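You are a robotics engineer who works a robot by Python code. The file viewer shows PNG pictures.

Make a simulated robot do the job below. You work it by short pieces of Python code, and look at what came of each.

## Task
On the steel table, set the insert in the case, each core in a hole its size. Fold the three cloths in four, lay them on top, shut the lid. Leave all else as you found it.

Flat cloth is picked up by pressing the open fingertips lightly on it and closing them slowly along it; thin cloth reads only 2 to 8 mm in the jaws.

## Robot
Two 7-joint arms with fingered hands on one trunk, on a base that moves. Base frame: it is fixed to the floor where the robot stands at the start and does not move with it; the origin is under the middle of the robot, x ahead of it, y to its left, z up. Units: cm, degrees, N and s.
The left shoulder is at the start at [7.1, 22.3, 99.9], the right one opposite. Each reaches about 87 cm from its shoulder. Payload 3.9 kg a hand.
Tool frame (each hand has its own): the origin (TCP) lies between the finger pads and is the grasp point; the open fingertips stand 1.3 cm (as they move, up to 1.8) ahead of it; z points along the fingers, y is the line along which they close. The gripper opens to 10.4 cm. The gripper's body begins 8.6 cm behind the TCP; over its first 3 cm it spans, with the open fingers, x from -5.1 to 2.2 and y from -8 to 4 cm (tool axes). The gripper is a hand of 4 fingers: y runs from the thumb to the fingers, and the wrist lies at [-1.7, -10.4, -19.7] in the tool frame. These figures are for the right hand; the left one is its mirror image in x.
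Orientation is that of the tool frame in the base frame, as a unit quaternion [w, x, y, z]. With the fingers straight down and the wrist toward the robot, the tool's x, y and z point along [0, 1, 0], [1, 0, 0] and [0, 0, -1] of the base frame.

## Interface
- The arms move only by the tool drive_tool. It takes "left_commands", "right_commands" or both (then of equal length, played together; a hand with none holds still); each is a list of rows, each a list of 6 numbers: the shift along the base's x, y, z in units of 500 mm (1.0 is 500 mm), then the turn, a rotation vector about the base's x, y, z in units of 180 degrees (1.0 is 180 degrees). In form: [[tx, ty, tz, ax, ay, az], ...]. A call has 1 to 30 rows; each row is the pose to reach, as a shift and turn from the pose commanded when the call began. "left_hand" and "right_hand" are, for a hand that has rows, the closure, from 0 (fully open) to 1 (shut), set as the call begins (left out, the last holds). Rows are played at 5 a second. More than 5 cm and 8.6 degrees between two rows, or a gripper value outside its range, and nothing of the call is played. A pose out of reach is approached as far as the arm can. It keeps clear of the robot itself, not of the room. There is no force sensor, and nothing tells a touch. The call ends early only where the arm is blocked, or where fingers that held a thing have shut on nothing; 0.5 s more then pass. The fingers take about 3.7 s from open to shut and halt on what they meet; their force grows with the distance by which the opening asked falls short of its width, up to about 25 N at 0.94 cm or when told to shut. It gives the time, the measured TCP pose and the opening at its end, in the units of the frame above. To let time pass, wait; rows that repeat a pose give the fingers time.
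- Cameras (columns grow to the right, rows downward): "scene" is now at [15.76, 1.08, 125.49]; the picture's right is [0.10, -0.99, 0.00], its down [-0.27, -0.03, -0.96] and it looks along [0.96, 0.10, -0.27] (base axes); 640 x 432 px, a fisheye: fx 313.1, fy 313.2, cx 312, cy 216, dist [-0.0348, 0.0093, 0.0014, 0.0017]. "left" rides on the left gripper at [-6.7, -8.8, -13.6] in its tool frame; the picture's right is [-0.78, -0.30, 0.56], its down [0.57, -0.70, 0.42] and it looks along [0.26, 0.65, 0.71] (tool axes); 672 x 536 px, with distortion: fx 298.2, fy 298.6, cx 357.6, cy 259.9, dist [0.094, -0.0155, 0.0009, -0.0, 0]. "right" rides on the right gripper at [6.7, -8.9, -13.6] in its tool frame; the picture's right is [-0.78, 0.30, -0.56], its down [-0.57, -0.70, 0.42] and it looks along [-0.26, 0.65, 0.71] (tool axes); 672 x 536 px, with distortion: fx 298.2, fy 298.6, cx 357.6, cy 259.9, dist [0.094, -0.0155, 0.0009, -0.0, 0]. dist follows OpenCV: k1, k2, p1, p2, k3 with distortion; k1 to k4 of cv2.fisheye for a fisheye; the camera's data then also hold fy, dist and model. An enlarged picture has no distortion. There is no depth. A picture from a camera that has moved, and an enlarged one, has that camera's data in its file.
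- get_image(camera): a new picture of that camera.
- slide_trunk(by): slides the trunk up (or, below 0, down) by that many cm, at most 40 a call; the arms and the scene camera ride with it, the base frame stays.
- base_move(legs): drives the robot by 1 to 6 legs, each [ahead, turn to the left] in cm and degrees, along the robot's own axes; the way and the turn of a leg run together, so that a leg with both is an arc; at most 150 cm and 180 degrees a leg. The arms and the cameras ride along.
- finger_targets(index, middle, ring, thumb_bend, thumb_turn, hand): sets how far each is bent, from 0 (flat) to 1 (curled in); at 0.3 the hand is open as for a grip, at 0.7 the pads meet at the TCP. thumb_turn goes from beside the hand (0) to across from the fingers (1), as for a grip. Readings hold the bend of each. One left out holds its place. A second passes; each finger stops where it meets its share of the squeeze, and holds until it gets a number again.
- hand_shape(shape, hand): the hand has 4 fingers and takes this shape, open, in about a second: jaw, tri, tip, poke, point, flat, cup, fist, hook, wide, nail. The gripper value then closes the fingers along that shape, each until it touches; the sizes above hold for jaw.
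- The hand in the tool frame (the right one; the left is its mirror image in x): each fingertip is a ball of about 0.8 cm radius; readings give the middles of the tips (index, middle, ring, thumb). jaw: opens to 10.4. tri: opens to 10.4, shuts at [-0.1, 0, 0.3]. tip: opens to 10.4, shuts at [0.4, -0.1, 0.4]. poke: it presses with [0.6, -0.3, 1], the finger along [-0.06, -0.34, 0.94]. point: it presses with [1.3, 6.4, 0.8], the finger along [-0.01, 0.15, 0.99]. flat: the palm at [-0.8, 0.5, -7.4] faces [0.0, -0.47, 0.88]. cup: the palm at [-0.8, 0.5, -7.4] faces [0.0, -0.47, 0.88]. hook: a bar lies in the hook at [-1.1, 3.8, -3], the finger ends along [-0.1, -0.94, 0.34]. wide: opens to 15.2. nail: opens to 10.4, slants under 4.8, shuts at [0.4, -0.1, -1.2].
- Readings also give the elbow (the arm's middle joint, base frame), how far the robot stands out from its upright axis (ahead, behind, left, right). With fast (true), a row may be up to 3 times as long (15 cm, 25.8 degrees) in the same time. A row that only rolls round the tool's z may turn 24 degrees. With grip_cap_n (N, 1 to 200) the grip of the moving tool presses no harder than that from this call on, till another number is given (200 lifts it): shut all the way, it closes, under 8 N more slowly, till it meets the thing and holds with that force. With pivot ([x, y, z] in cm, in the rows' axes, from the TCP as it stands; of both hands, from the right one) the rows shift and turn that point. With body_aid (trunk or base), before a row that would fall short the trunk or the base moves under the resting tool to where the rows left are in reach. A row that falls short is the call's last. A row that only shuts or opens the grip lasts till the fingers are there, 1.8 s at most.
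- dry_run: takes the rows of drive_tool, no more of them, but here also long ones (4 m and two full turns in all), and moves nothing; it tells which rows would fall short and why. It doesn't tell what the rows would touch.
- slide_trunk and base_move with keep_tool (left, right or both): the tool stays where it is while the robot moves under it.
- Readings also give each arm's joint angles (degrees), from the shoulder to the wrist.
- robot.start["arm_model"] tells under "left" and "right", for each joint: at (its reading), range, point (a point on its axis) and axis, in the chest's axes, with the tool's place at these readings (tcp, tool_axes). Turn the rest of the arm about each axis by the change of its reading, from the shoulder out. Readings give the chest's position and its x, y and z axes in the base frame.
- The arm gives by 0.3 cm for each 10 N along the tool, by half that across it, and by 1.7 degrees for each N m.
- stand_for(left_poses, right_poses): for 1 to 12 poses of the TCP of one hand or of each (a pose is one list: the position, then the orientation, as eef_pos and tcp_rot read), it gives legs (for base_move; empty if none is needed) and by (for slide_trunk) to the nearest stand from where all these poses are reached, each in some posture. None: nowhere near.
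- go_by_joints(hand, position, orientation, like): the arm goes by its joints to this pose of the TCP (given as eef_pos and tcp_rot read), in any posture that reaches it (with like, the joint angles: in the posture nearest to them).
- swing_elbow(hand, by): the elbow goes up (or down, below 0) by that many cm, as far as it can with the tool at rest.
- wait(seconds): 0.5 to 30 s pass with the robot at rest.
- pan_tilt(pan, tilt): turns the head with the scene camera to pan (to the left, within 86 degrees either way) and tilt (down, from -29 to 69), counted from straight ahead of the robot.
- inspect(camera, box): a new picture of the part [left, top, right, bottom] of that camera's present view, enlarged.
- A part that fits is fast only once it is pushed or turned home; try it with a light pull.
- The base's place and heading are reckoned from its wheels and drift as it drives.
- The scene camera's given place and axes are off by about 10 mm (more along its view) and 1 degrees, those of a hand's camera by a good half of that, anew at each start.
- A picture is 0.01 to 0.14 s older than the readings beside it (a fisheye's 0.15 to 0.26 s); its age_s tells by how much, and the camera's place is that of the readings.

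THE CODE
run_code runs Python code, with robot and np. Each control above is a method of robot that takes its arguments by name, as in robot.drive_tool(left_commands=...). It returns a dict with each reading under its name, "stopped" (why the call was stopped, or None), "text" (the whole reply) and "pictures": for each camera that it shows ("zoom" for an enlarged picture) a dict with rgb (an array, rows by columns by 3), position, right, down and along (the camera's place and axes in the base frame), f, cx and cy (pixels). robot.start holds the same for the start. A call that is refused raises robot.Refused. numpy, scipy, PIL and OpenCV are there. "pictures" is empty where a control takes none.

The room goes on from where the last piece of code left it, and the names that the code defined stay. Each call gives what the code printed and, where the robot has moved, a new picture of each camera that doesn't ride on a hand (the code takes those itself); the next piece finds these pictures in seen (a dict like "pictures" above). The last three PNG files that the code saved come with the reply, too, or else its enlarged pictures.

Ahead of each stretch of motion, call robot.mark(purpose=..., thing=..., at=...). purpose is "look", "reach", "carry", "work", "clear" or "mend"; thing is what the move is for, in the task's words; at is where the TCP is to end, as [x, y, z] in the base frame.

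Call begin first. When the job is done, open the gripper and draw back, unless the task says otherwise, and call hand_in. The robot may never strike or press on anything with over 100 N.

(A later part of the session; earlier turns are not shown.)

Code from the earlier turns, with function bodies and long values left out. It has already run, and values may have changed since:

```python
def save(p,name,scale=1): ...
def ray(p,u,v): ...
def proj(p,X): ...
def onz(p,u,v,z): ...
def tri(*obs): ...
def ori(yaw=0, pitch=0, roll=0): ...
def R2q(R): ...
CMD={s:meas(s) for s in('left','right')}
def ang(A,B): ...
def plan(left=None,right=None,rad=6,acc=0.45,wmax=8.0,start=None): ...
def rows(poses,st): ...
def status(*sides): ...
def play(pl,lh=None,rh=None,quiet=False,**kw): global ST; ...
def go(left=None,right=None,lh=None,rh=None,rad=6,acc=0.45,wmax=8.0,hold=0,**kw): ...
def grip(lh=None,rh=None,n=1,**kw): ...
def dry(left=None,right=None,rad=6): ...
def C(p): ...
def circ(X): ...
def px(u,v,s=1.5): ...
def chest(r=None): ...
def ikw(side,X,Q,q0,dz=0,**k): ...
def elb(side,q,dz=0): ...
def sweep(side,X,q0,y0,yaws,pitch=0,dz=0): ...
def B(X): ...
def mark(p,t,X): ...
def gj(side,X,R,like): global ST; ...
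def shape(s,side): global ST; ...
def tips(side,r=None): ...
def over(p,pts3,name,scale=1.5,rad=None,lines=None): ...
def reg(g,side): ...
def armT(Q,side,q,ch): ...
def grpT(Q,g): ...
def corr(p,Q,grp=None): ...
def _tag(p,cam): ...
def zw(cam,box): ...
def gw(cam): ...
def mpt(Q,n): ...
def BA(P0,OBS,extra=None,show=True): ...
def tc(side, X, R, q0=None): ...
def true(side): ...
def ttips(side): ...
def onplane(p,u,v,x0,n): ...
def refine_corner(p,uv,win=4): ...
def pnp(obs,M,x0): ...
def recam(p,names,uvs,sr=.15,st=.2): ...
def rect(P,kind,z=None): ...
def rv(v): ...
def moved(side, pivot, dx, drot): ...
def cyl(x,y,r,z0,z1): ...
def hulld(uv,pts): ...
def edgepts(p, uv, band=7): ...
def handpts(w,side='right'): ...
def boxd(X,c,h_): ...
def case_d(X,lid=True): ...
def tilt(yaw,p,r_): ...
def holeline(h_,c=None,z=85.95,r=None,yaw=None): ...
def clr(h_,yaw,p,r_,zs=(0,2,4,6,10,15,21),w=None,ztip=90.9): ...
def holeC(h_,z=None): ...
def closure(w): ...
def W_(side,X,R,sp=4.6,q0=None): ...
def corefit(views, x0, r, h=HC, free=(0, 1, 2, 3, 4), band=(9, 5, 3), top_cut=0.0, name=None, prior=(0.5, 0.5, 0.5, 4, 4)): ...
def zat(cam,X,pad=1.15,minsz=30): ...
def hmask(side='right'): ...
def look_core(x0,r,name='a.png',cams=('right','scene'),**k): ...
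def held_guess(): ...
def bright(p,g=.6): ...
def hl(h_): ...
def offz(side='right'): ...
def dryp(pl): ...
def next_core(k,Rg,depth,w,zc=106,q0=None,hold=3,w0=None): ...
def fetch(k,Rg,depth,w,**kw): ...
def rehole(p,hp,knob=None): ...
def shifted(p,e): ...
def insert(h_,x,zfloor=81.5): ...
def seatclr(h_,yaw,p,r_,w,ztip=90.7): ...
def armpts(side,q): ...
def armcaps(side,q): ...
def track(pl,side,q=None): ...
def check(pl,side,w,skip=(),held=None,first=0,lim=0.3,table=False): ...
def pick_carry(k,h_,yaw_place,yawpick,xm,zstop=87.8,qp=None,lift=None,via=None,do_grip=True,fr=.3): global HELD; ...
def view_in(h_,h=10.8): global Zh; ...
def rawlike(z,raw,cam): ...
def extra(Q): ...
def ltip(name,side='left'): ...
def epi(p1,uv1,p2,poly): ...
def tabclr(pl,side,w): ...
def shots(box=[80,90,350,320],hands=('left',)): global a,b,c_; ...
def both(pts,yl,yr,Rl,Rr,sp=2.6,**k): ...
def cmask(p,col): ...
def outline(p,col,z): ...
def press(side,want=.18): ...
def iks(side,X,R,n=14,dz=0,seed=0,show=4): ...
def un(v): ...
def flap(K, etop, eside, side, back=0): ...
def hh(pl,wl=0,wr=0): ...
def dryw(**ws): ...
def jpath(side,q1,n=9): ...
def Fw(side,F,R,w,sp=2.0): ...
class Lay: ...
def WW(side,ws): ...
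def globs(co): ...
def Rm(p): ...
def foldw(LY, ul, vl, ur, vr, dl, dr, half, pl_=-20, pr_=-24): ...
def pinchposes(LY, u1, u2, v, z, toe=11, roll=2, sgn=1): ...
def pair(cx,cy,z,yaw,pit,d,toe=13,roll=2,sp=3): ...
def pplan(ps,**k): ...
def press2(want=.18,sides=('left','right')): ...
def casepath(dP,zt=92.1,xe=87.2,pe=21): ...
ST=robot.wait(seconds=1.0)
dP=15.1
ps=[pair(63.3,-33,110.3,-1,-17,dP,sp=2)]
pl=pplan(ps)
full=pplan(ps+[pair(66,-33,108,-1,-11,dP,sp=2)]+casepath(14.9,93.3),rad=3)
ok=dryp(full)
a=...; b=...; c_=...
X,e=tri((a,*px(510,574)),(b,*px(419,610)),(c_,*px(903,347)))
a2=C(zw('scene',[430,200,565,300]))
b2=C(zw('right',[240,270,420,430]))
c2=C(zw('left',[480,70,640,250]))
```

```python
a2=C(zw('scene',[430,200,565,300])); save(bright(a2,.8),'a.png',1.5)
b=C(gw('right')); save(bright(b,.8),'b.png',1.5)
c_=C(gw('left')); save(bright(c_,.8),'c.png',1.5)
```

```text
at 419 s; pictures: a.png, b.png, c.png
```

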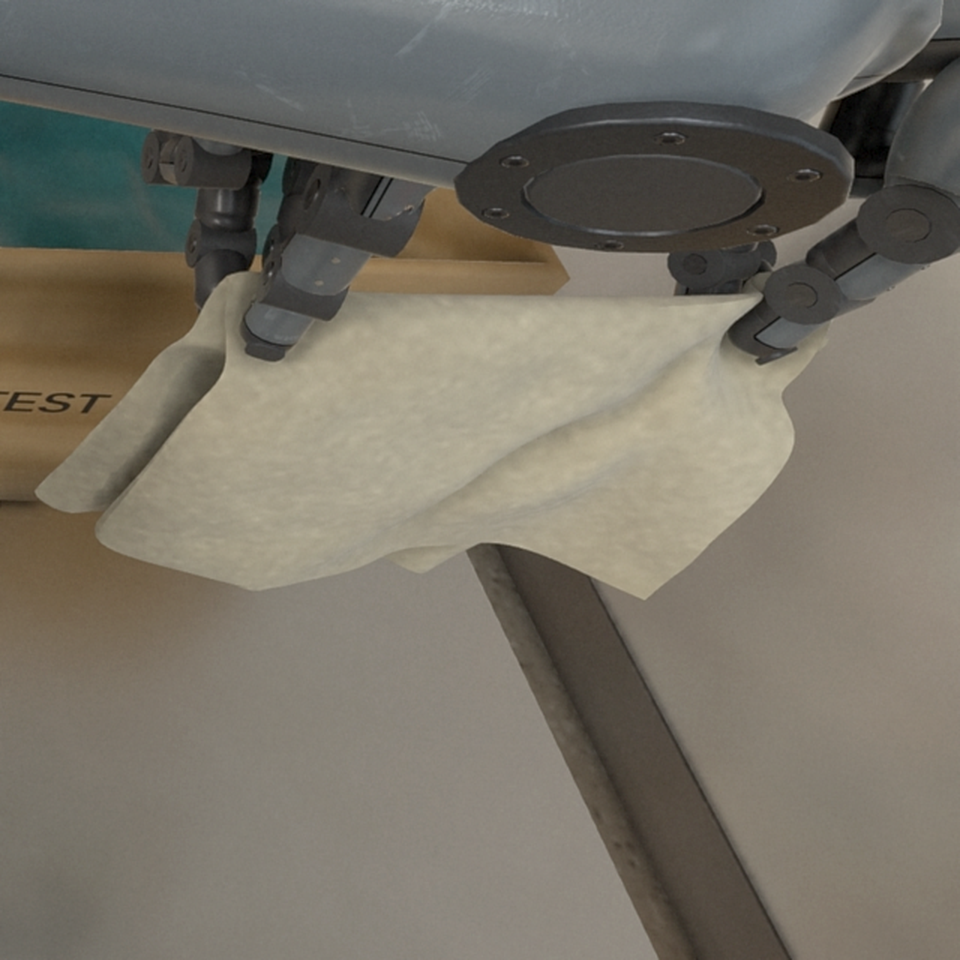

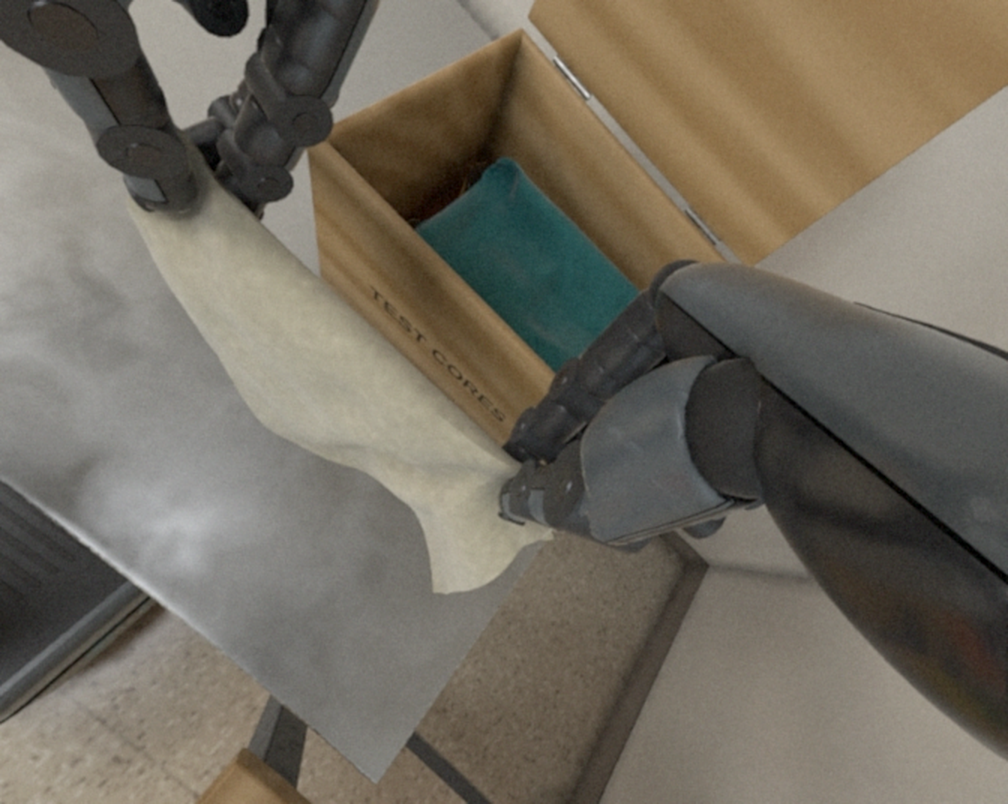

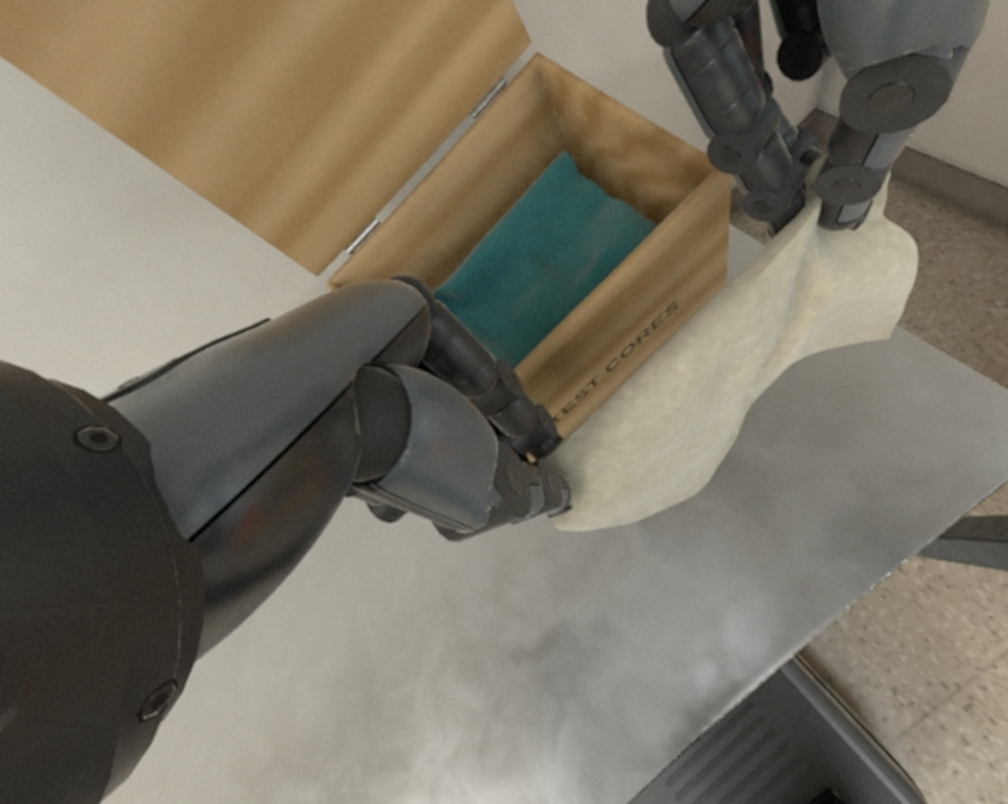

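```python
TL=true('left')[0]; TR=true('right')[0]; print(TL,TR,b['position'])
X,e=tri((a2,*px(645,600)),(b,*px(434,593)),(c_,*px(889,339))); print('front outer',X.round(1),e,np.linalg.norm(X-TR).round(1),np.linalg.norm(X-TL).round(1))
poly=[(645,600),(590,576),(540,551),(490,543),(440,547),(400,548),(340,570),(255,590),(180,572),(110,548)]
for uv in [(428,550),(410,505),(370,477),(320,455),(265,425)]:
    X,e=epi(b,uv,a2,poly); print('outer edge',X.round(1),round(e,2),np.linalg.norm(X-TR).round(1))
for u in [(422,573),(385,556),(470,547)]:
    o,d=ray(a2,*px(*u))
    for x in (59,60,61,62,63):
        Y=o+d*((x-o[0])/d[0]); print(u,Y.round(1),'dR %.1f dL %.1f'%(np.linalg.norm(Y-TR),np.linalg.norm(Y-TL)),(proj(b,Y[None])[0]*1.5).round())
```

```text
[ 63.32 -25.58 110.33] [ 63.15 -40.7  110.19] [ 57.76 -36.85 126.05]
front outer [ 58.5 -42.8  99. ] [0.28, 0.21, 0.48] 12.3 21.1
outer edge [ 59.7 -41.2  98.9] 0.0 11.8
outer edge [ 60.8 -38.8  98.3] 0.0 12.2
outer edge [ 60.5 -36.   98.6] 0.0 12.8
outer edge [ 59.7 -33.3  98.7] 0.0 14.1
outer edge [ 59.2 -30.1  97.7] 0.0 16.9
(422, 573) [ 59.  -35.   99.7] dR 12.7 dL 14.9 [333. 484.]
(422, 573) [ 60.  -36.6  97.6] dR 13.6 dL 17.2 [370. 493.]
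(422, 573) [ 61.  -38.3  95.5] dR 15.1 dL 19.7 [400. 500.]
(422, 573) [ 62.  -39.9  93.4] dR 16.9 dL 22.3 [425. 506.]
(422, 573) [ 63.  -41.6  91.3] dR 18.9 dL 24.9 [446. 511.]
(385, 556) [ 59. -33. 101.] dR 12.7 dL 12.7 [300. 454.]
(385, 556) [ 60.  -34.5  98.9] dR 13.2 dL 14.8 [341. 465.]
(385, 556) [ 61.  -36.   96.9] dR 14.2 dL 17.2 [375. 474.]
(385, 556) [ 62.  -37.6  94.9] dR 15.7 dL 19.6 [402. 481.]
(385, 556) [ 63.  -39.1  92.8] dR 17.4 dL 22.1 [426. 487.]
(470, 547) [ 59.  -35.5 101.7] dR 10.8 dL 13.8 [340. 487.]
(470, 547) [ 60.  -37.1  99.7] dR 11.5 dL 16.0 [379. 496.]
(470, 547) [ 61.  -38.8  97.7] dR 12.8 dL 18.4 [411. 503.]
(470, 547) [ 62.  -40.4  95.7] dR 14.5 dL 20.9 [437. 510.]
(470, 547) [ 63.  -42.1  93.7] dR 16.5 dL 23.4 [459. 515.]
at 419 s; pictures: none, as the robot has not moved
```

```python
ps=[pair(65,-33,106.5,-1,-13,dP,sp=1.8),pair(70,-33,105.3,-1,-5,dP,sp=1.8)]+casepath(14.9,93.3); ps[2]=pair(76,-33,105.3,-1,5,14.9,sp=1.8)
pl=pplan(ps,rad=3); ok=dryp(pl)
for s in('left','right'): check(pl,s,0,lim=.5); check({s:pl[s]},s,3,first=len(pl[s])-1,lim=.3)
if ok and hh(pl)>1.5:
    mark('carry','cream cloth into the case',ps[-1][1][0])
    play(pl)
    b=C(gw('right')); save(bright(b,.7),'b.png',1.5)
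    c_=C(gw('left')); save(bright(c_,.7),'c.png',1.5)
    a=C(zw('scene',[390,140,540,240])); save(bright(a,.6),'a.png',1.5)
```

```text
20 rows: every row is in reach
least clearance (1.15, 19, 'case', 59, 119)
least clearance (0.82, 19, 'case', 27, 119)
least clearance (1.16, 19, 'case', 59, 119)
least clearance (0.83, 19, 'case', 27, 119)
hand-hand 2.3 at row 19
rows 20 t 423.8 chest z 124.69
left at [ 87.43 -25.56  95.86] off [-0.02  0.04 -0.  ] rot off [0.05 0.07 0.17] w 0.0 q [ 85  -1 -99  64  26 -61 100] elb [ 61.  11. 120.]
right at [ 86.72 -40.61  95.1 ] off [ 0.07 -0.05 -0.05] rot off [-0.25  0.1   0.3 ] w 0.0 q [ 27  90 -60  97 -10  -4  97] elb [ 40. -51. 124.]
at 425 s; pictures: scene, b.png, c.png, a.png
```

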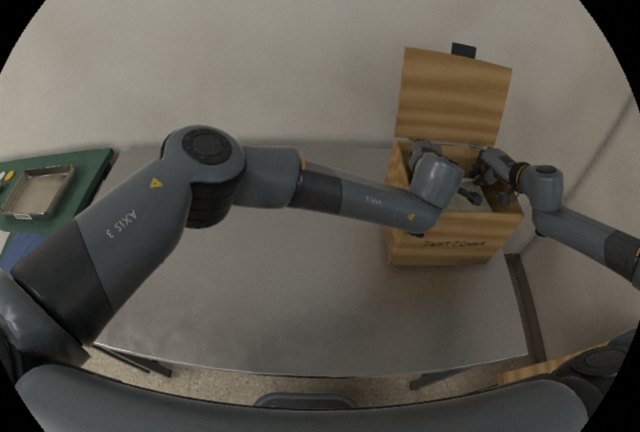

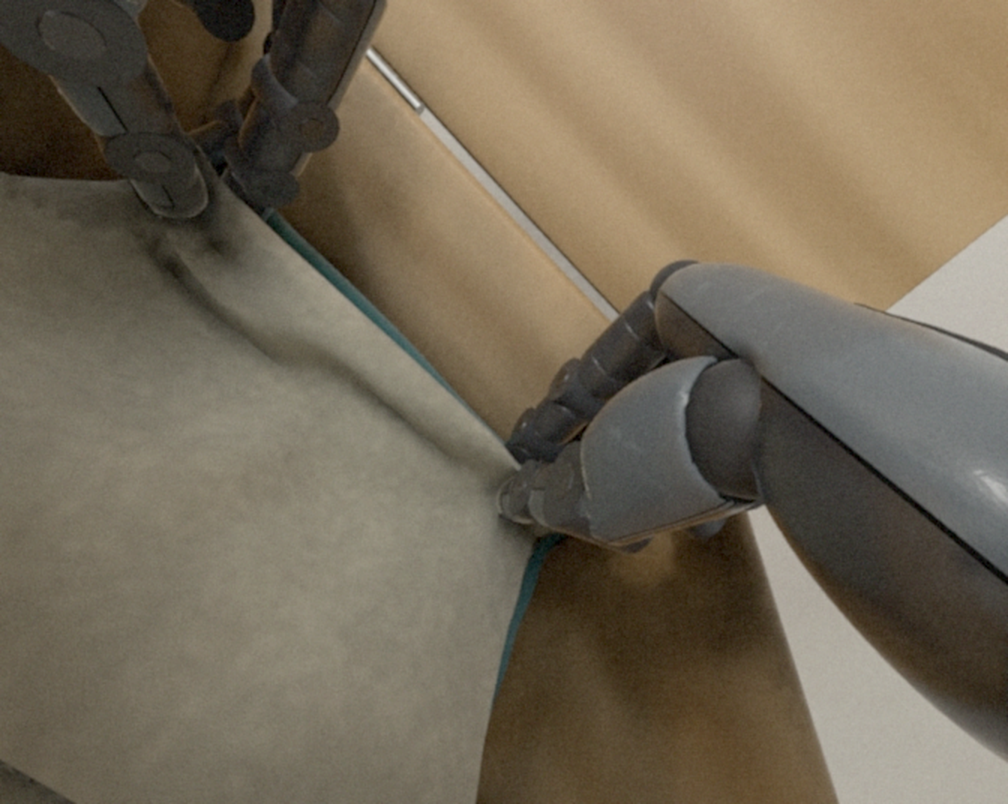

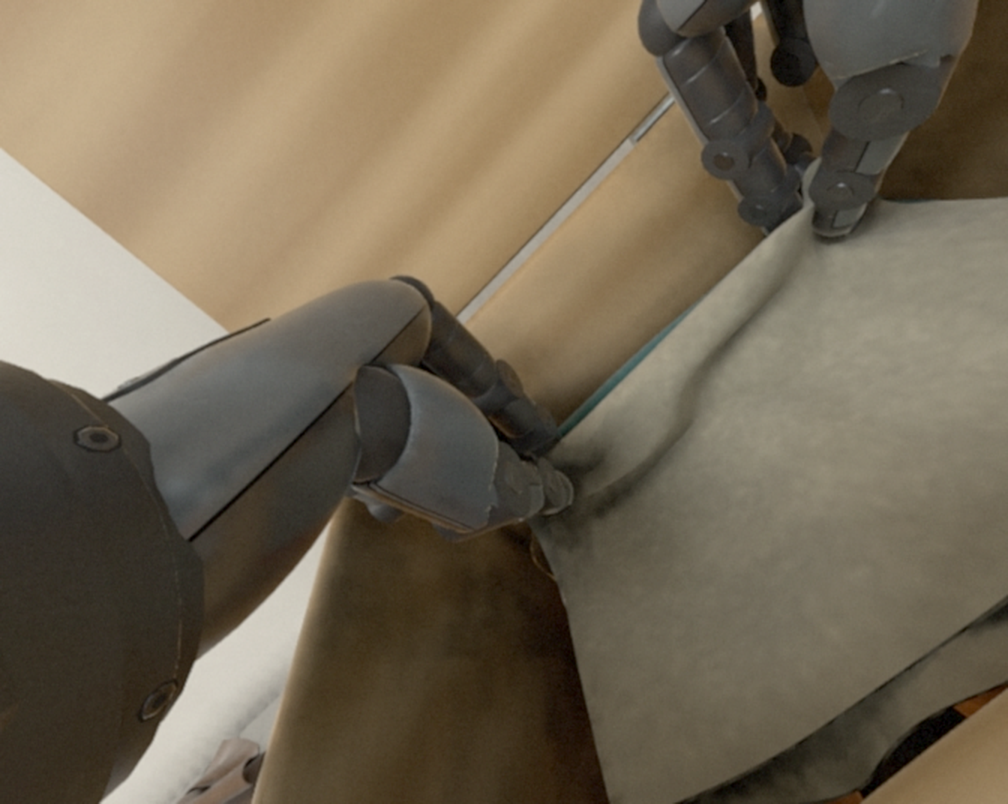

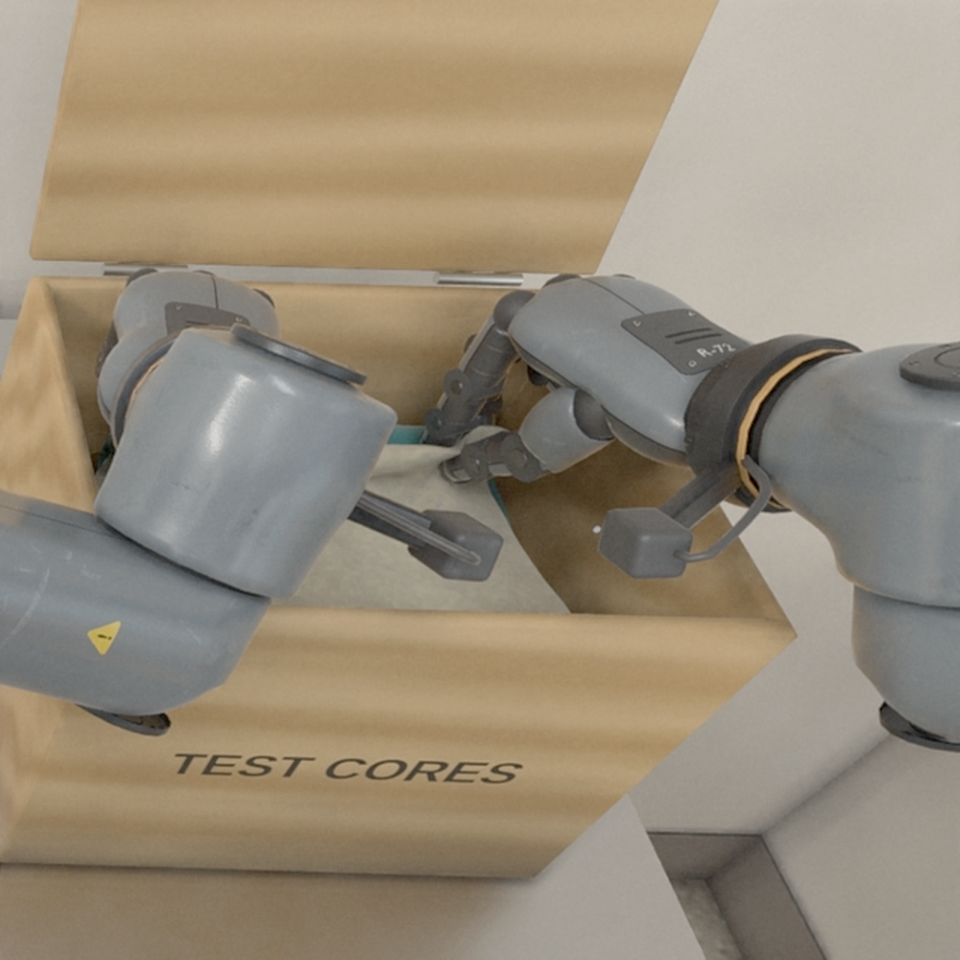

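```python
def release_case(zt):
    pl0={s:[(CMD[s][0]+[0,0,min(1.0,.25*(i+1))],CMD[s][1]) for i in range(6)] for s in('left','right')}
    st={s:pl0[s][-1] for s in pl0}
    ps=[pair(87.4,-33.1,zt+7.4,-1,21,14.9,sp=1.5),pair(82,-33,110,-1,3,18,sp=3)]
    pl=pplan(ps,rad=3,start=st); full={s:pl0[s]+pl[s] for s in pl}; ok=dryp(full)
    for s in('left','right'): check(full,s,3,lim=.3)
    if ok and hh(full,3,3)>1.5: return play(full,lh=closure(3),rh=closure(3))
mark('clear','cream cloth',[82,-42,110])
release_case(93.3)
Z=[[73,-20,94],[92,-20,94],[73,-46,94],[92,-46,94]]
b=C(zw('right',[0,150,420,536])); save(bright(b,.6),'b.png',1.5)
c_=C(zw('left',[330,150,672,536])); save(bright(c_,.6),'c.png',1.5)
a=C(zw('scene',[390,140,520,240])); save(bright(a,.6),'a.png',1.5)
```

```text
14 rows: every row is in reach
least clearance (0.78, 6, 'case', 27, 119)
least clearance (0.79, 6, 'case', 27, 119)
hand-hand 2.3 at row 0
rows 14 t 428.9 chest z 124.78
left at [ 82.2  -23.89 110.07] off [-0.01  0.03 -0.  ] rot off [-0.24 -0.09 -0.03] w 3.17 q [ 96  12 -79  82  55 -75  83] elb [ 63.  15. 128.]
right at [ 81.42 -41.95 109.2 ] off [ 0.05 -0.03 -0.09] rot off [-0.05  0.18  0.09] w 3.17 q [ 133  108 -142  114   96  -37   12] elb [ 37. -49. 136.]
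at 429 s; pictures: scene, b.png, c.png, a.png
```

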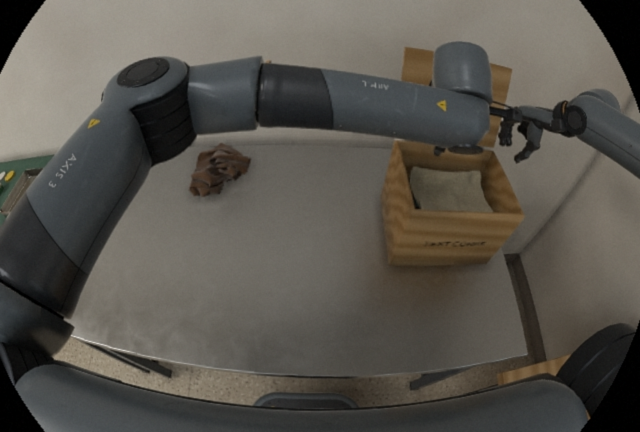

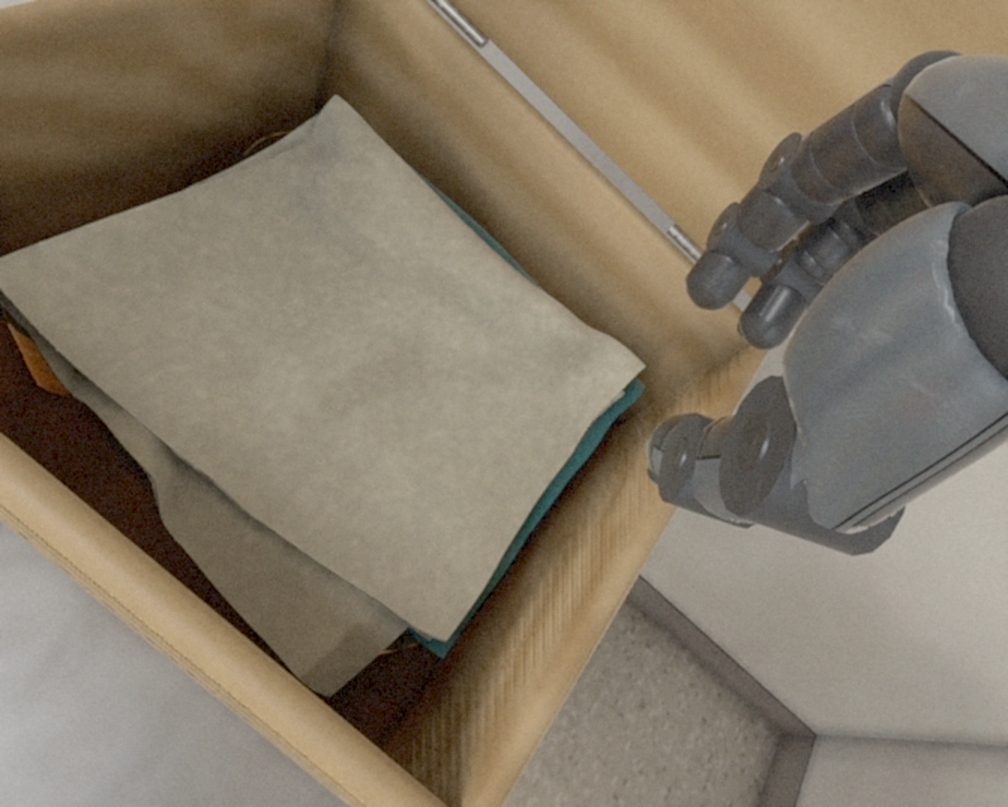

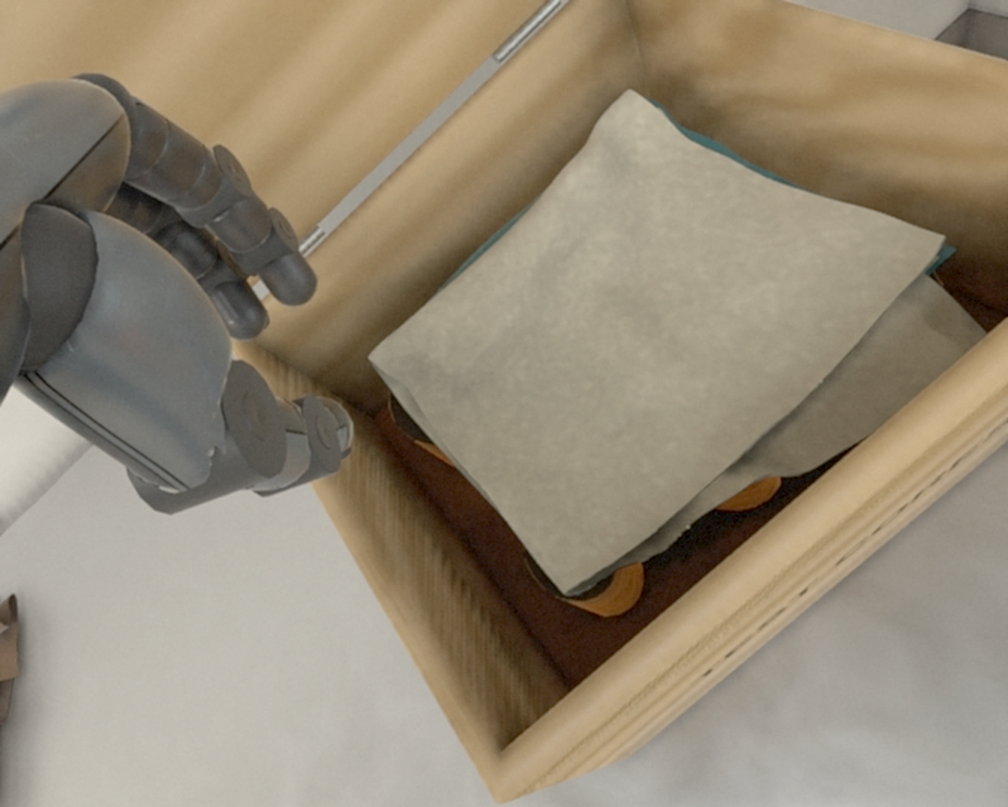

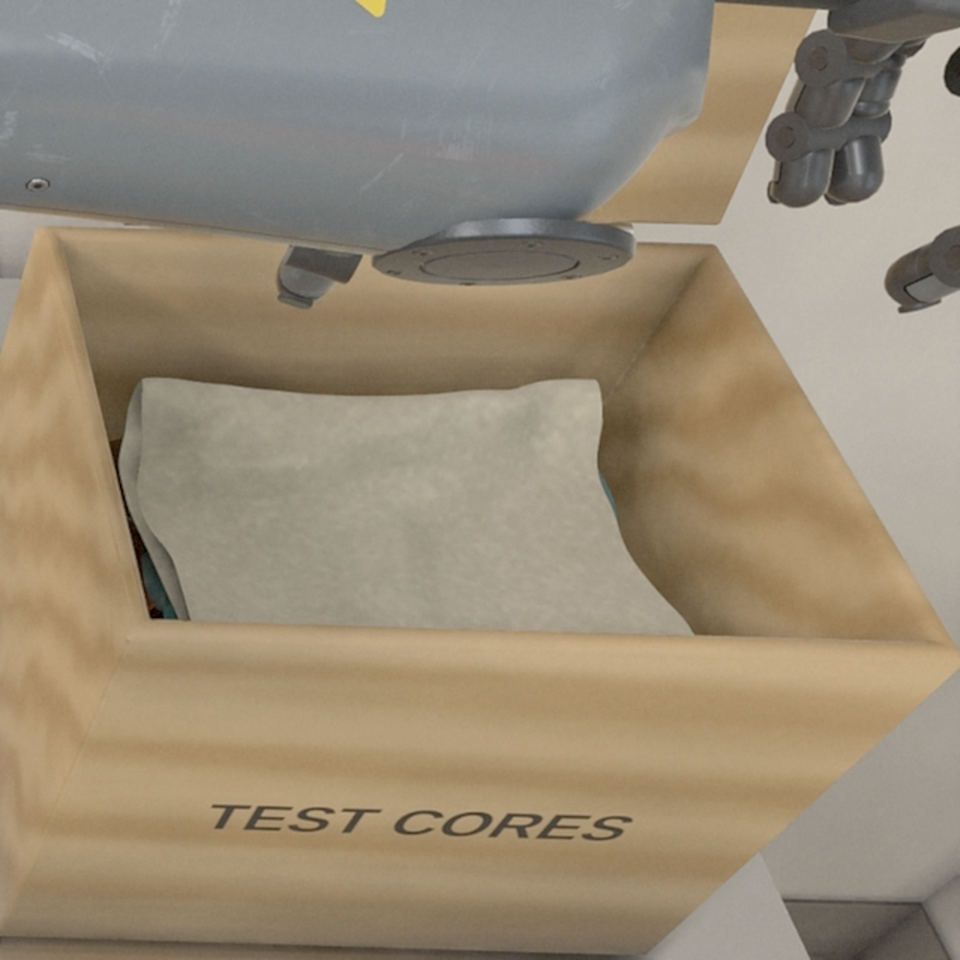

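```python
for nm,u,v in [('front right top',(445,641),(946,237)),('back right',(645,367),(630,89)),('back left',(336,95),(369,357)),('teal FR',(442,659),(955,249))]:
    X,e=tri((b,*px(*u)),(c_,*px(*v))); print(nm,X.round(1),e)
print('front left',onz(c_,*px(563,594),93.8).round(1))
for z in (91,92,93,94): print(z,onz(b,*px(328,697),z).round(1),onz(b,*px(408,630),z).round(1),onz(b,*px(160,515),z).round(1))
for uv in [(400,637),(380,655),(350,680),(328,697)]:
    X,e=epi(b,uv,c_,[(925,273),(955,300),(987,334)]); print(uv,X.round(1),round(e,2))
b2=C(zw('right',[60,380,240,520])); save(bright(b2,.55),'b.png',1.5)
```

```text
front right top [ 77.  -43.6  92.9] [0.31, 0.31]
back right [ 91.  -43.3  94.4] [0.28, 0.28]
back left [ 89.7 -23.8  95.5] [0.26, 0.26]
teal FR [ 76.9 -44.3  91. ] [0.36, 0.36]
front left [ 76.9 -23.4  93.8]
91 [ 73.6 -41.8  91. ] [ 76.6 -42.5  91. ] [ 74.6 -33.   91. ]
92 [ 73.5 -41.7  92. ] [ 76.4 -42.4  92. ] [ 74.5 -33.1  92. ]
93 [ 73.5 -41.5  93. ] [ 76.2 -42.3  93. ] [ 74.4 -33.3  93. ]
94 [ 73.4 -41.4  94. ] [ 76.1 -42.1  94. ] [ 74.3 -33.4  94. ]
(400, 637) [ 76.2 -42.5  90.9] 0.0
(380, 655) [ 75.5 -42.4  90.3] 0.02
(350, 680) [ 74.5 -42.1  90.2] 0.3
(328, 697) [ 74.1 -41.6  91.5] 1.0
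at 429 s; pictures: b.png
```

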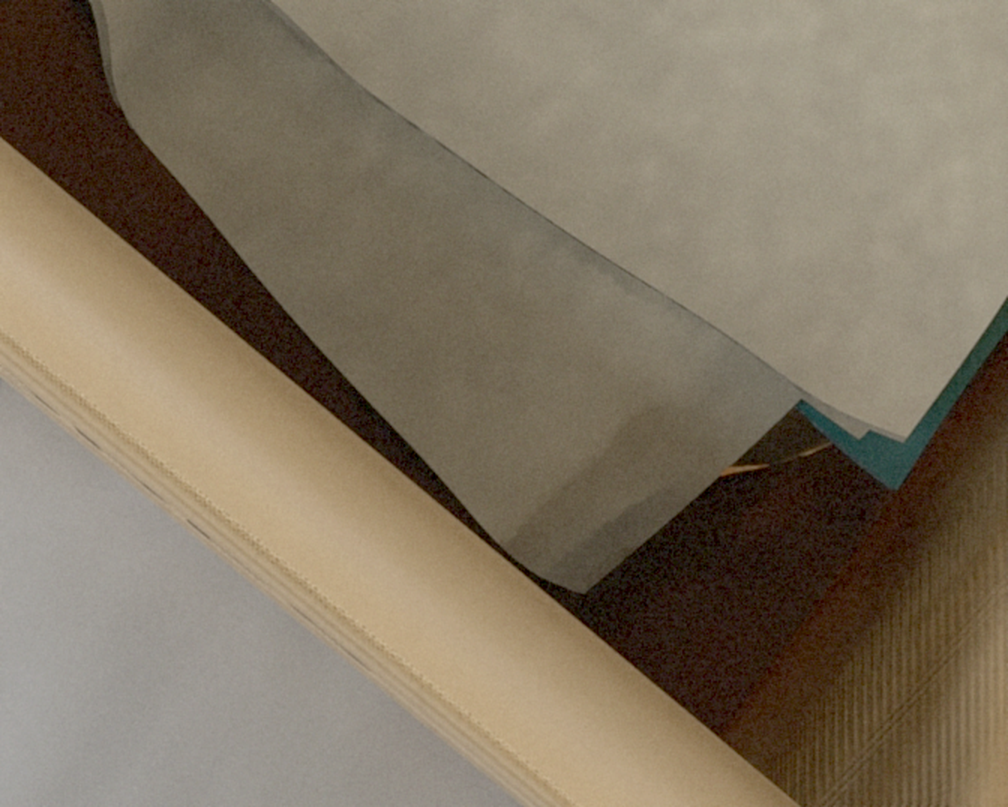

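```python
a=C(zw('scene',[180,132,260,205])); save(bright(a,.65),'a.png',1.5)
print(a['rgb'].shape)
```

```text
(640, 640, 3)
at 429 s; pictures: a.png
```

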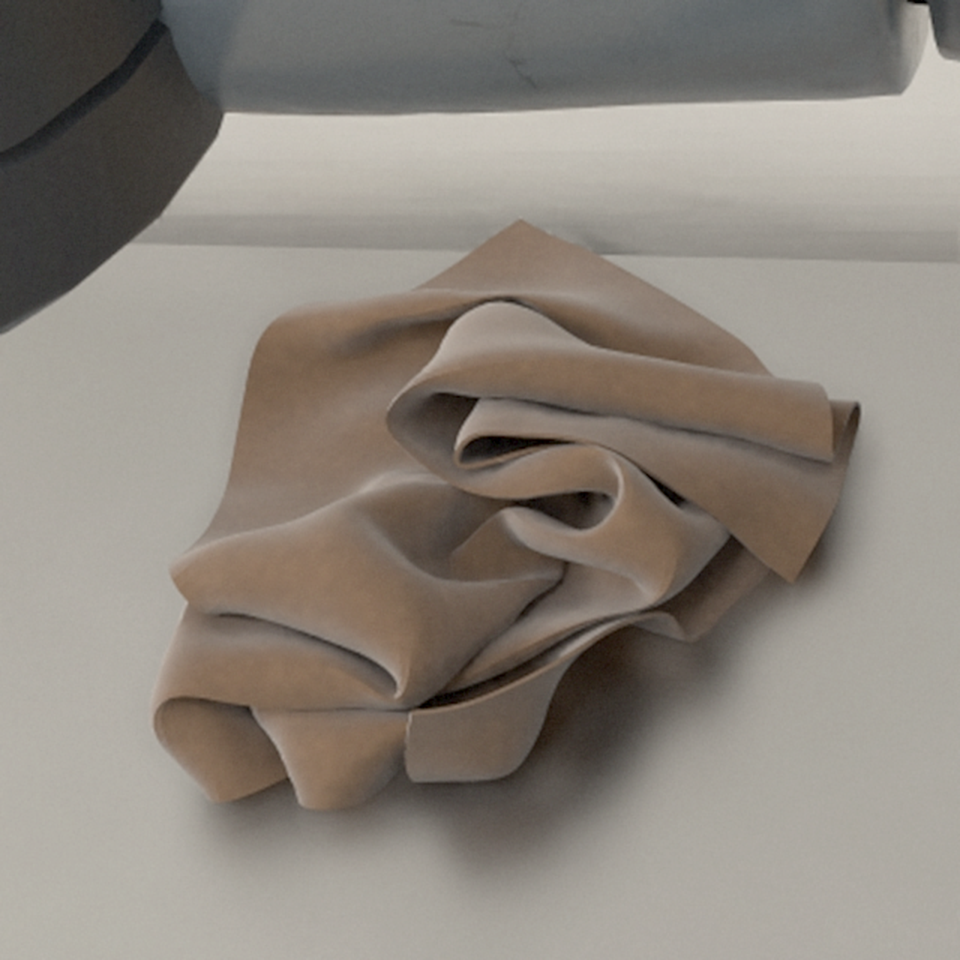

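```python
Lw=[([82,-5,108],ori(-12,3),4.6),([94,17,95],ori(-10,10),4)]
pl=plan(left=WW('left',Lw),rad=10); ok=dryp(pl); check(pl,'left',4,lim=2); print(track(pl,'left')[-1].round())
if ok and hh(pl,4,3)>1.5:
    mark('reach','brown cloth',Lw[-1][0])
    play(pl,lh=closure(3.6))
    HP=[[94,16,82],[112,16,82],[94,35,82],[112,35,82]]
    a1=a
    c_=zat('left',HP,1.1); save(bright(c_,.65),'c.png',1.5)
    c0=C(gw('left')); save(bright(c0,.8),'c0.png',1.5)
```

```text
14 rows: every row is in reach
least clearance (7.86, 1, 'case', 63, 119)
[ 43.  54. -56.  98.  30. -50.  54.]
hand-hand 6.3 at row 0
rows 14 t 432.2 chest z 124.74
left at [94.07 17.23 95.04] off [-0.01  0.12 -0.01] rot off [-0.09 -0.01 -0.07] w 3.63 q [ 64  63 -85  99  31 -39  74] elb [ 55.  43. 122.]
at 432 s; pictures: scene, c.png, c0.png
```

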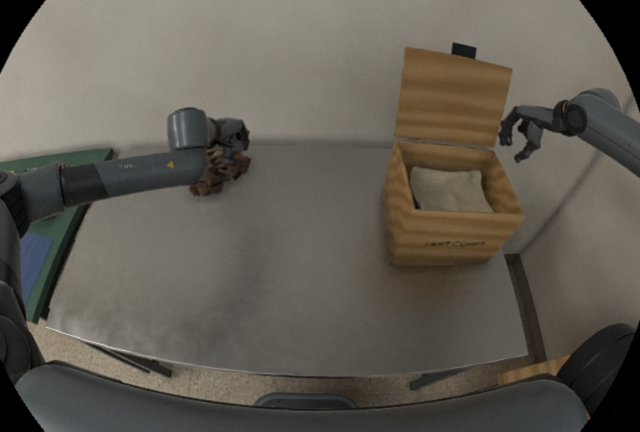

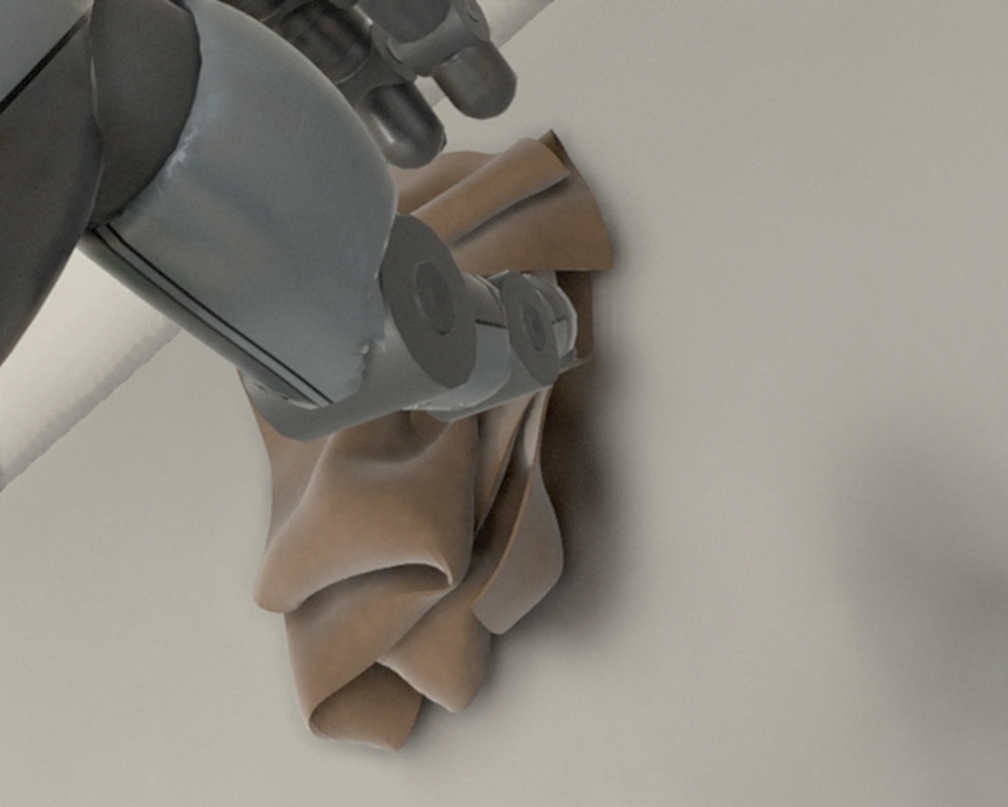

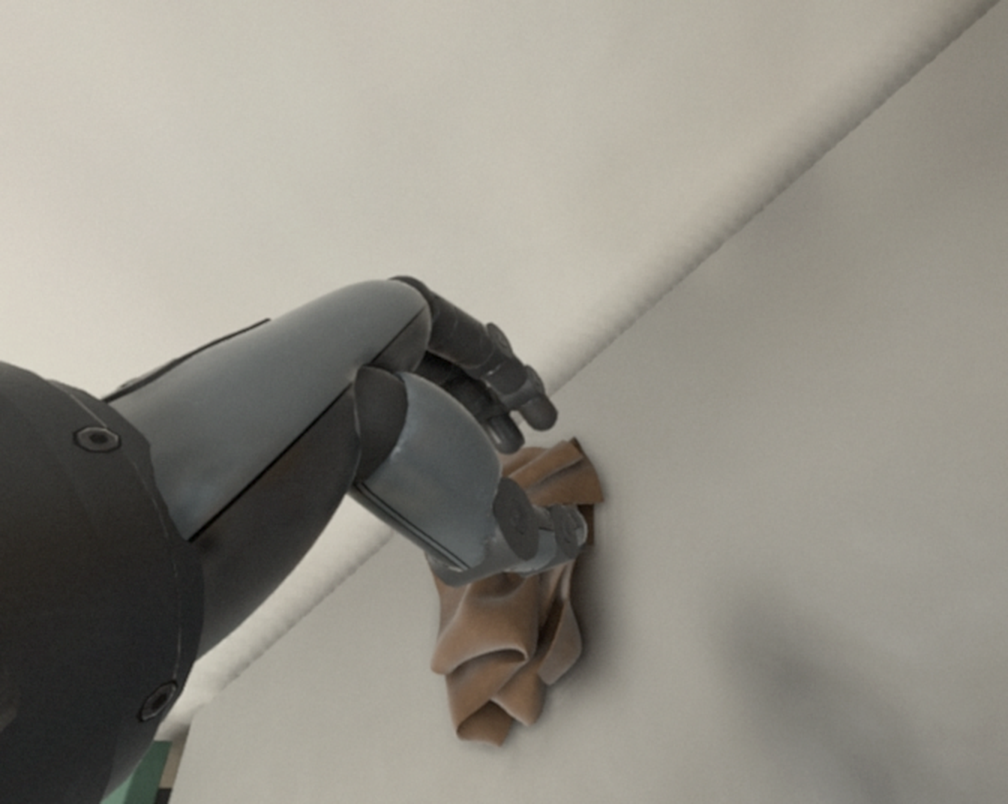

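```python
for nm,u,v in [('1',(793,582),(611,269)),('2',(832,462),(570,175)),('2b',(823,385),(531,139)),('loop',(858,402),(552,130)),('4',(410,712),(472,607)),('4bot',(412,780),(497,634)),('low',(695,640),(591,360)),('front',(220,802),(398,751))]:
    X,e=tri((a1,*px(*u)),(c_,*px(*v))); print(nm,X.round(1),e)
for uv in [(590,270),(560,270),(520,270),(470,272)]:
    X,e=epi(c_,uv,a1,[(793,582),(750,550),(700,510),(650,470),(600,447),(550,438)]); print('1 left edge',X.round(1),round(e,2))
for uv in [(610,245),(600,210),(580,172)]:
    X,e=epi(c_,uv,a1,[(793,582),(820,530),(845,470),(860,410)]); print('1 right edge',X.round(1),round(e,2))
for uv in [(540,192),(500,213),(455,243)]:
    X,e=epi(c_,uv,a1,[(832,462),(760,447),(680,427),(600,412),(520,398)]); print('2 left edge',X.round(1),round(e,2))
for uv in [(490,580),(510,545),(525,495),(535,450)]:
    X,e=epi(c_,uv,a1,[(410,712),(460,705),(520,680),(570,650),(620,622),(650,612)]); print('4 edge',X.round(1),round(e,2))
c2=C(zw('left',[330,280,420,370])); save(bright(c2,.6),'c.png',1.5)
c3=C(zw('left',[320,385,410,475])); save(bright(c3,.6),'c3.png',1.5)
```

```text
1 [103.7  19.3  77.9] [0.25, 0.25]
2 [109.9  19.   76.8] [0.11, 0.11]
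2b [113.1  19.7  76.9] [0.08, 0.08]
loop [114.1  18.9  75.4] [0.02, 0.02]
4 [93.7 26.4 83.5] [0.19, 0.19]
4bot [93.9 27.3 80.8] [0.37, 0.37]
low [100.2  21.2  79.3] [0.27, 0.27]
front [93.2 32.  80.6] [0.24, 0.24]
1 left edge [101.4  19.3  81.6] 0.02
1 left edge [101.9  20.1  82. ] 0.0
1 left edge [102.8  21.3  82.3] 0.02
1 left edge [104.9  23.4  81.6] 0.0
1 right edge [105.6  19.3  76.6] 0.0
1 right edge [106.9  18.8  77.1] 0.02
1 right edge [110.6  18.9  75.6] 0.02
2 left edge [108.5  20.2  78.6] 0.02
2 left edge [108.8  22.1  79. ] 0.0
2 left edge [107.1  23.6  81.1] 0.02
4 edge [94.7 26.5 82.2] 0.0
4 edge [95.5 25.8 81.6] 0.0
4 edge [97.  25.2 80.8] 0.02
4 edge [98.3 24.5 80.2] 0.02
at 432 s; pictures: c.png, c3.png
```

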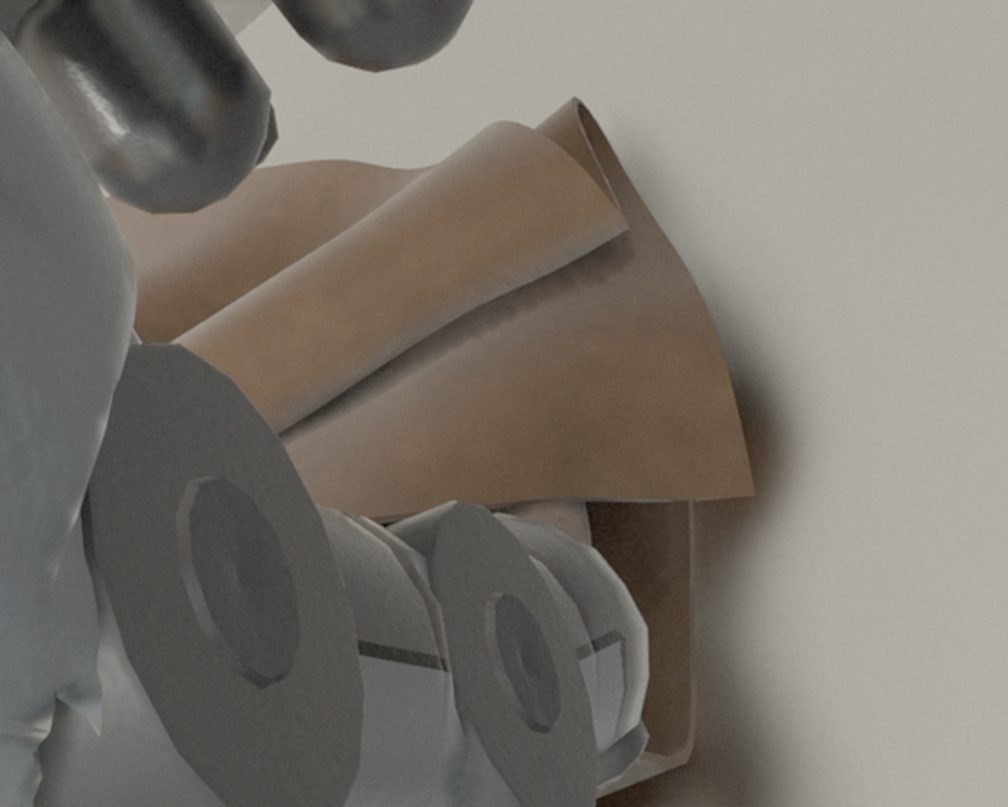

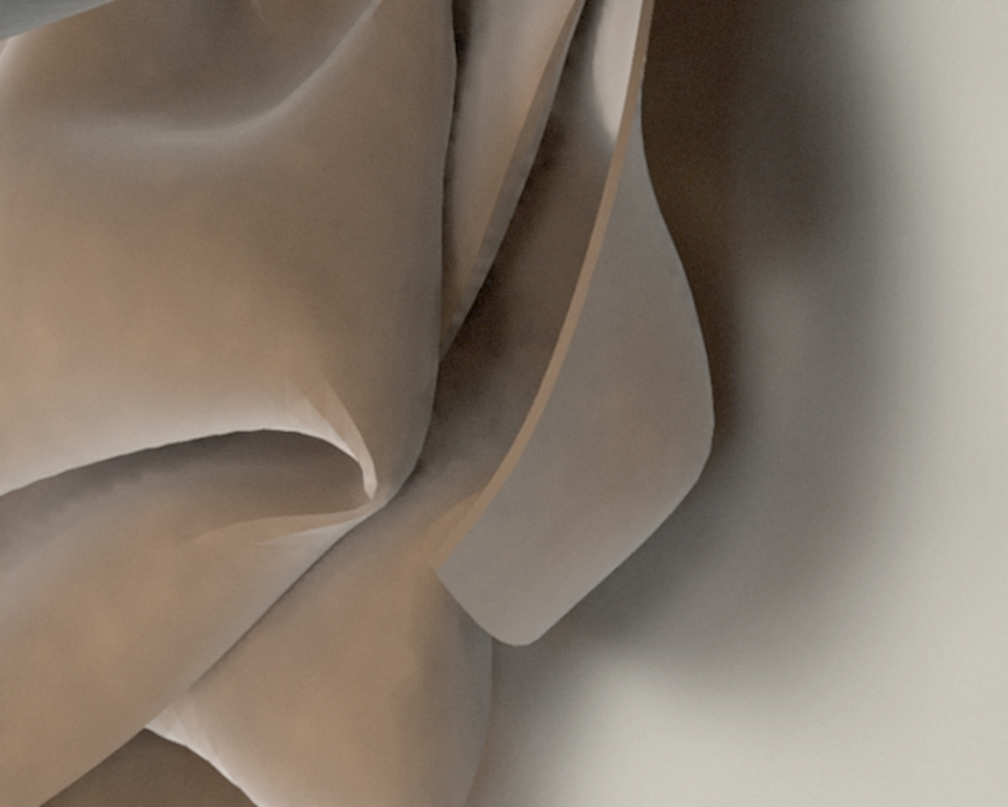

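```python
for u in [(412,780),(500,779),(545,725),(570,665),(695,640),(770,572),(793,582),(860,404),(775,372),(720,325),(600,255),(520,220),(420,288),(275,320),(235,470),(200,540),(220,802),(315,808)]:
    print(u,onz(a1,*px(*u),80.5).round(1))
for z in (82,83,84,85): print(z,'4:',onz(a1,*px(410,712),z).round(1),onz(c3,*px(430,562),z).round(1),' 1:',onz(a1,*px(793,582),z-2).round(1),onz(c2,*px(754,496),z-2).round(1),' 2:',onz(a1,*px(832,462),z).round(1),onz(c2,*px(628,230),z).round(1))
for u in [(520,645),(705,460),(712,400),(650,185)]: print('c3 bot',onz(c3,*px(*u),80.9).round(1))
print(c3['position'],a1['position'])
b=C(gw('right')); print(proj(b,np.array([[100,25,81.]])))
```

```text
(412, 780) [93.9 27.1 80.5]
(500, 779) [93.9 24.8 80.5]
(545, 725) [95.9 24.  80.5]
(570, 665) [98.  23.7 80.5]
(695, 640) [99.  20.6 80.5]
(770, 572) [101.6  18.9  80.5]
(793, 582) [101.2  18.2  80.5]
(860, 404) [108.4  17.3  80.5]
(775, 372) [109.7  20.   80.5]
(720, 325) [111.7  21.9  80.5]
(600, 255) [114.8  25.9  80.5]
(520, 220) [116.4  28.6  80.5]
(420, 288) [113.2  31.   80.5]
(275, 320) [111.7  34.9  80.5]
(235, 470) [105.4  34.5  80.5]
(200, 540) [102.6  34.7  80.5]
(220, 802) [93.  31.8 80.5]
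(315, 808) [92.9 29.3 80.5]
82 4: [94.9 26.9 82. ] [94.6 27.6 82. ]  1: [101.7  18.4  80. ] [102.   18.9  80. ]  2: [104.4  17.4  82. ] [104.9  18.   82. ]
83 4: [94.  26.5 83. ] [94.1 27.  83. ]  1: [100.7  18.1  81. ] [101.2  18.7  81. ]  2: [103.3  17.1  83. ] [104.   17.8  83. ]
84 4: [93. 26. 84.] [93.5 26.4 84. ]  1: [99.7 17.8 82. ] [100.5  18.5  82. ]  2: [102.2  16.8  84. ] [103.   17.6  84. ]
85 4: [92.1 25.6 85. ] [93.  25.8 85. ]  1: [98.7 17.5 83. ] [99.7 18.2 83. ]  2: [101.2  16.5  85. ] [102.1  17.4  85. ]
c3 bot [94.  27.6 80.9]
c3 bot [94.3 25.  80.9]
c3 bot [94.7 24.7 80.9]
c3 bot [96.9 24.4 80.9]
[ 80.86  12.52 107.57] [ 38.33  -1.08 143.38]
[[-92.66 -52.93]]
at 432 s; pictures: none, as the robot has not moved
```

```python
for u in [(410,712),(460,705),(520,680),(570,650),(620,622)]: print(onz(a1,*px(*u),83).round(1),end=' ')
print()
for u in [(430,562),(490,490),(545,385),(600,220),(640,30)]: print(onz(c3,*px(*u),83).round(1),end=' ')
print()
Rp=ori(18,0); wv=3.0
pl=plan(left=[Fw('left',[95,24,89],ori(10,3),wv,3),Fw('left',[95.5,25.4,85.3],Rp,wv,1.5)],rad=3)
if dryp(pl):
    mark('reach','brown cloth: upright corner',pl['left'][-1][0])
    play(pl,lh=closure(wv))
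    c4=C(zw('left',[270,220,450,400])); save(bright(c4,.6),'c.png',1.5)
    print(c4['position'],ttips('left'))
    a=zat('scene',[[91,22,82],[99,22,82],[91,32,82],[99,32,86]],1.3); save(bright(a,.65),'a.png',1.5)
```

```text
[94.  26.5 83. ] [94.2 25.3 83. ] [95.1 23.9 83. ] [96.2 22.8 83. ] [97.2 21.7 83. ] 
[94.1 27.  83. ] [94.3 26.1 83. ] [94.7 25.2 83. ] [95.6 24.1 83. ] [96.9 22.9 83. ] 
8 rows: every row is in reach
rows 8 t 434.1 chest z 124.78
left at [93.42 24.69 85.74] off [ 0.   -0.03 -0.03] rot off [ 0.16  0.06 -0.02] w 2.86 q [ 59  56 -85  87  35 -53  89] elb [ 56.  41. 118.]
[ 86.18  15.05 100.12] [[95.8  24.41 85.19]
 [95.27 26.33 85.27]
 [91.7  27.25 91.05]
 [91.06 23.8  85.29]]
at 434 s; pictures: scene, c.png, a.png
```

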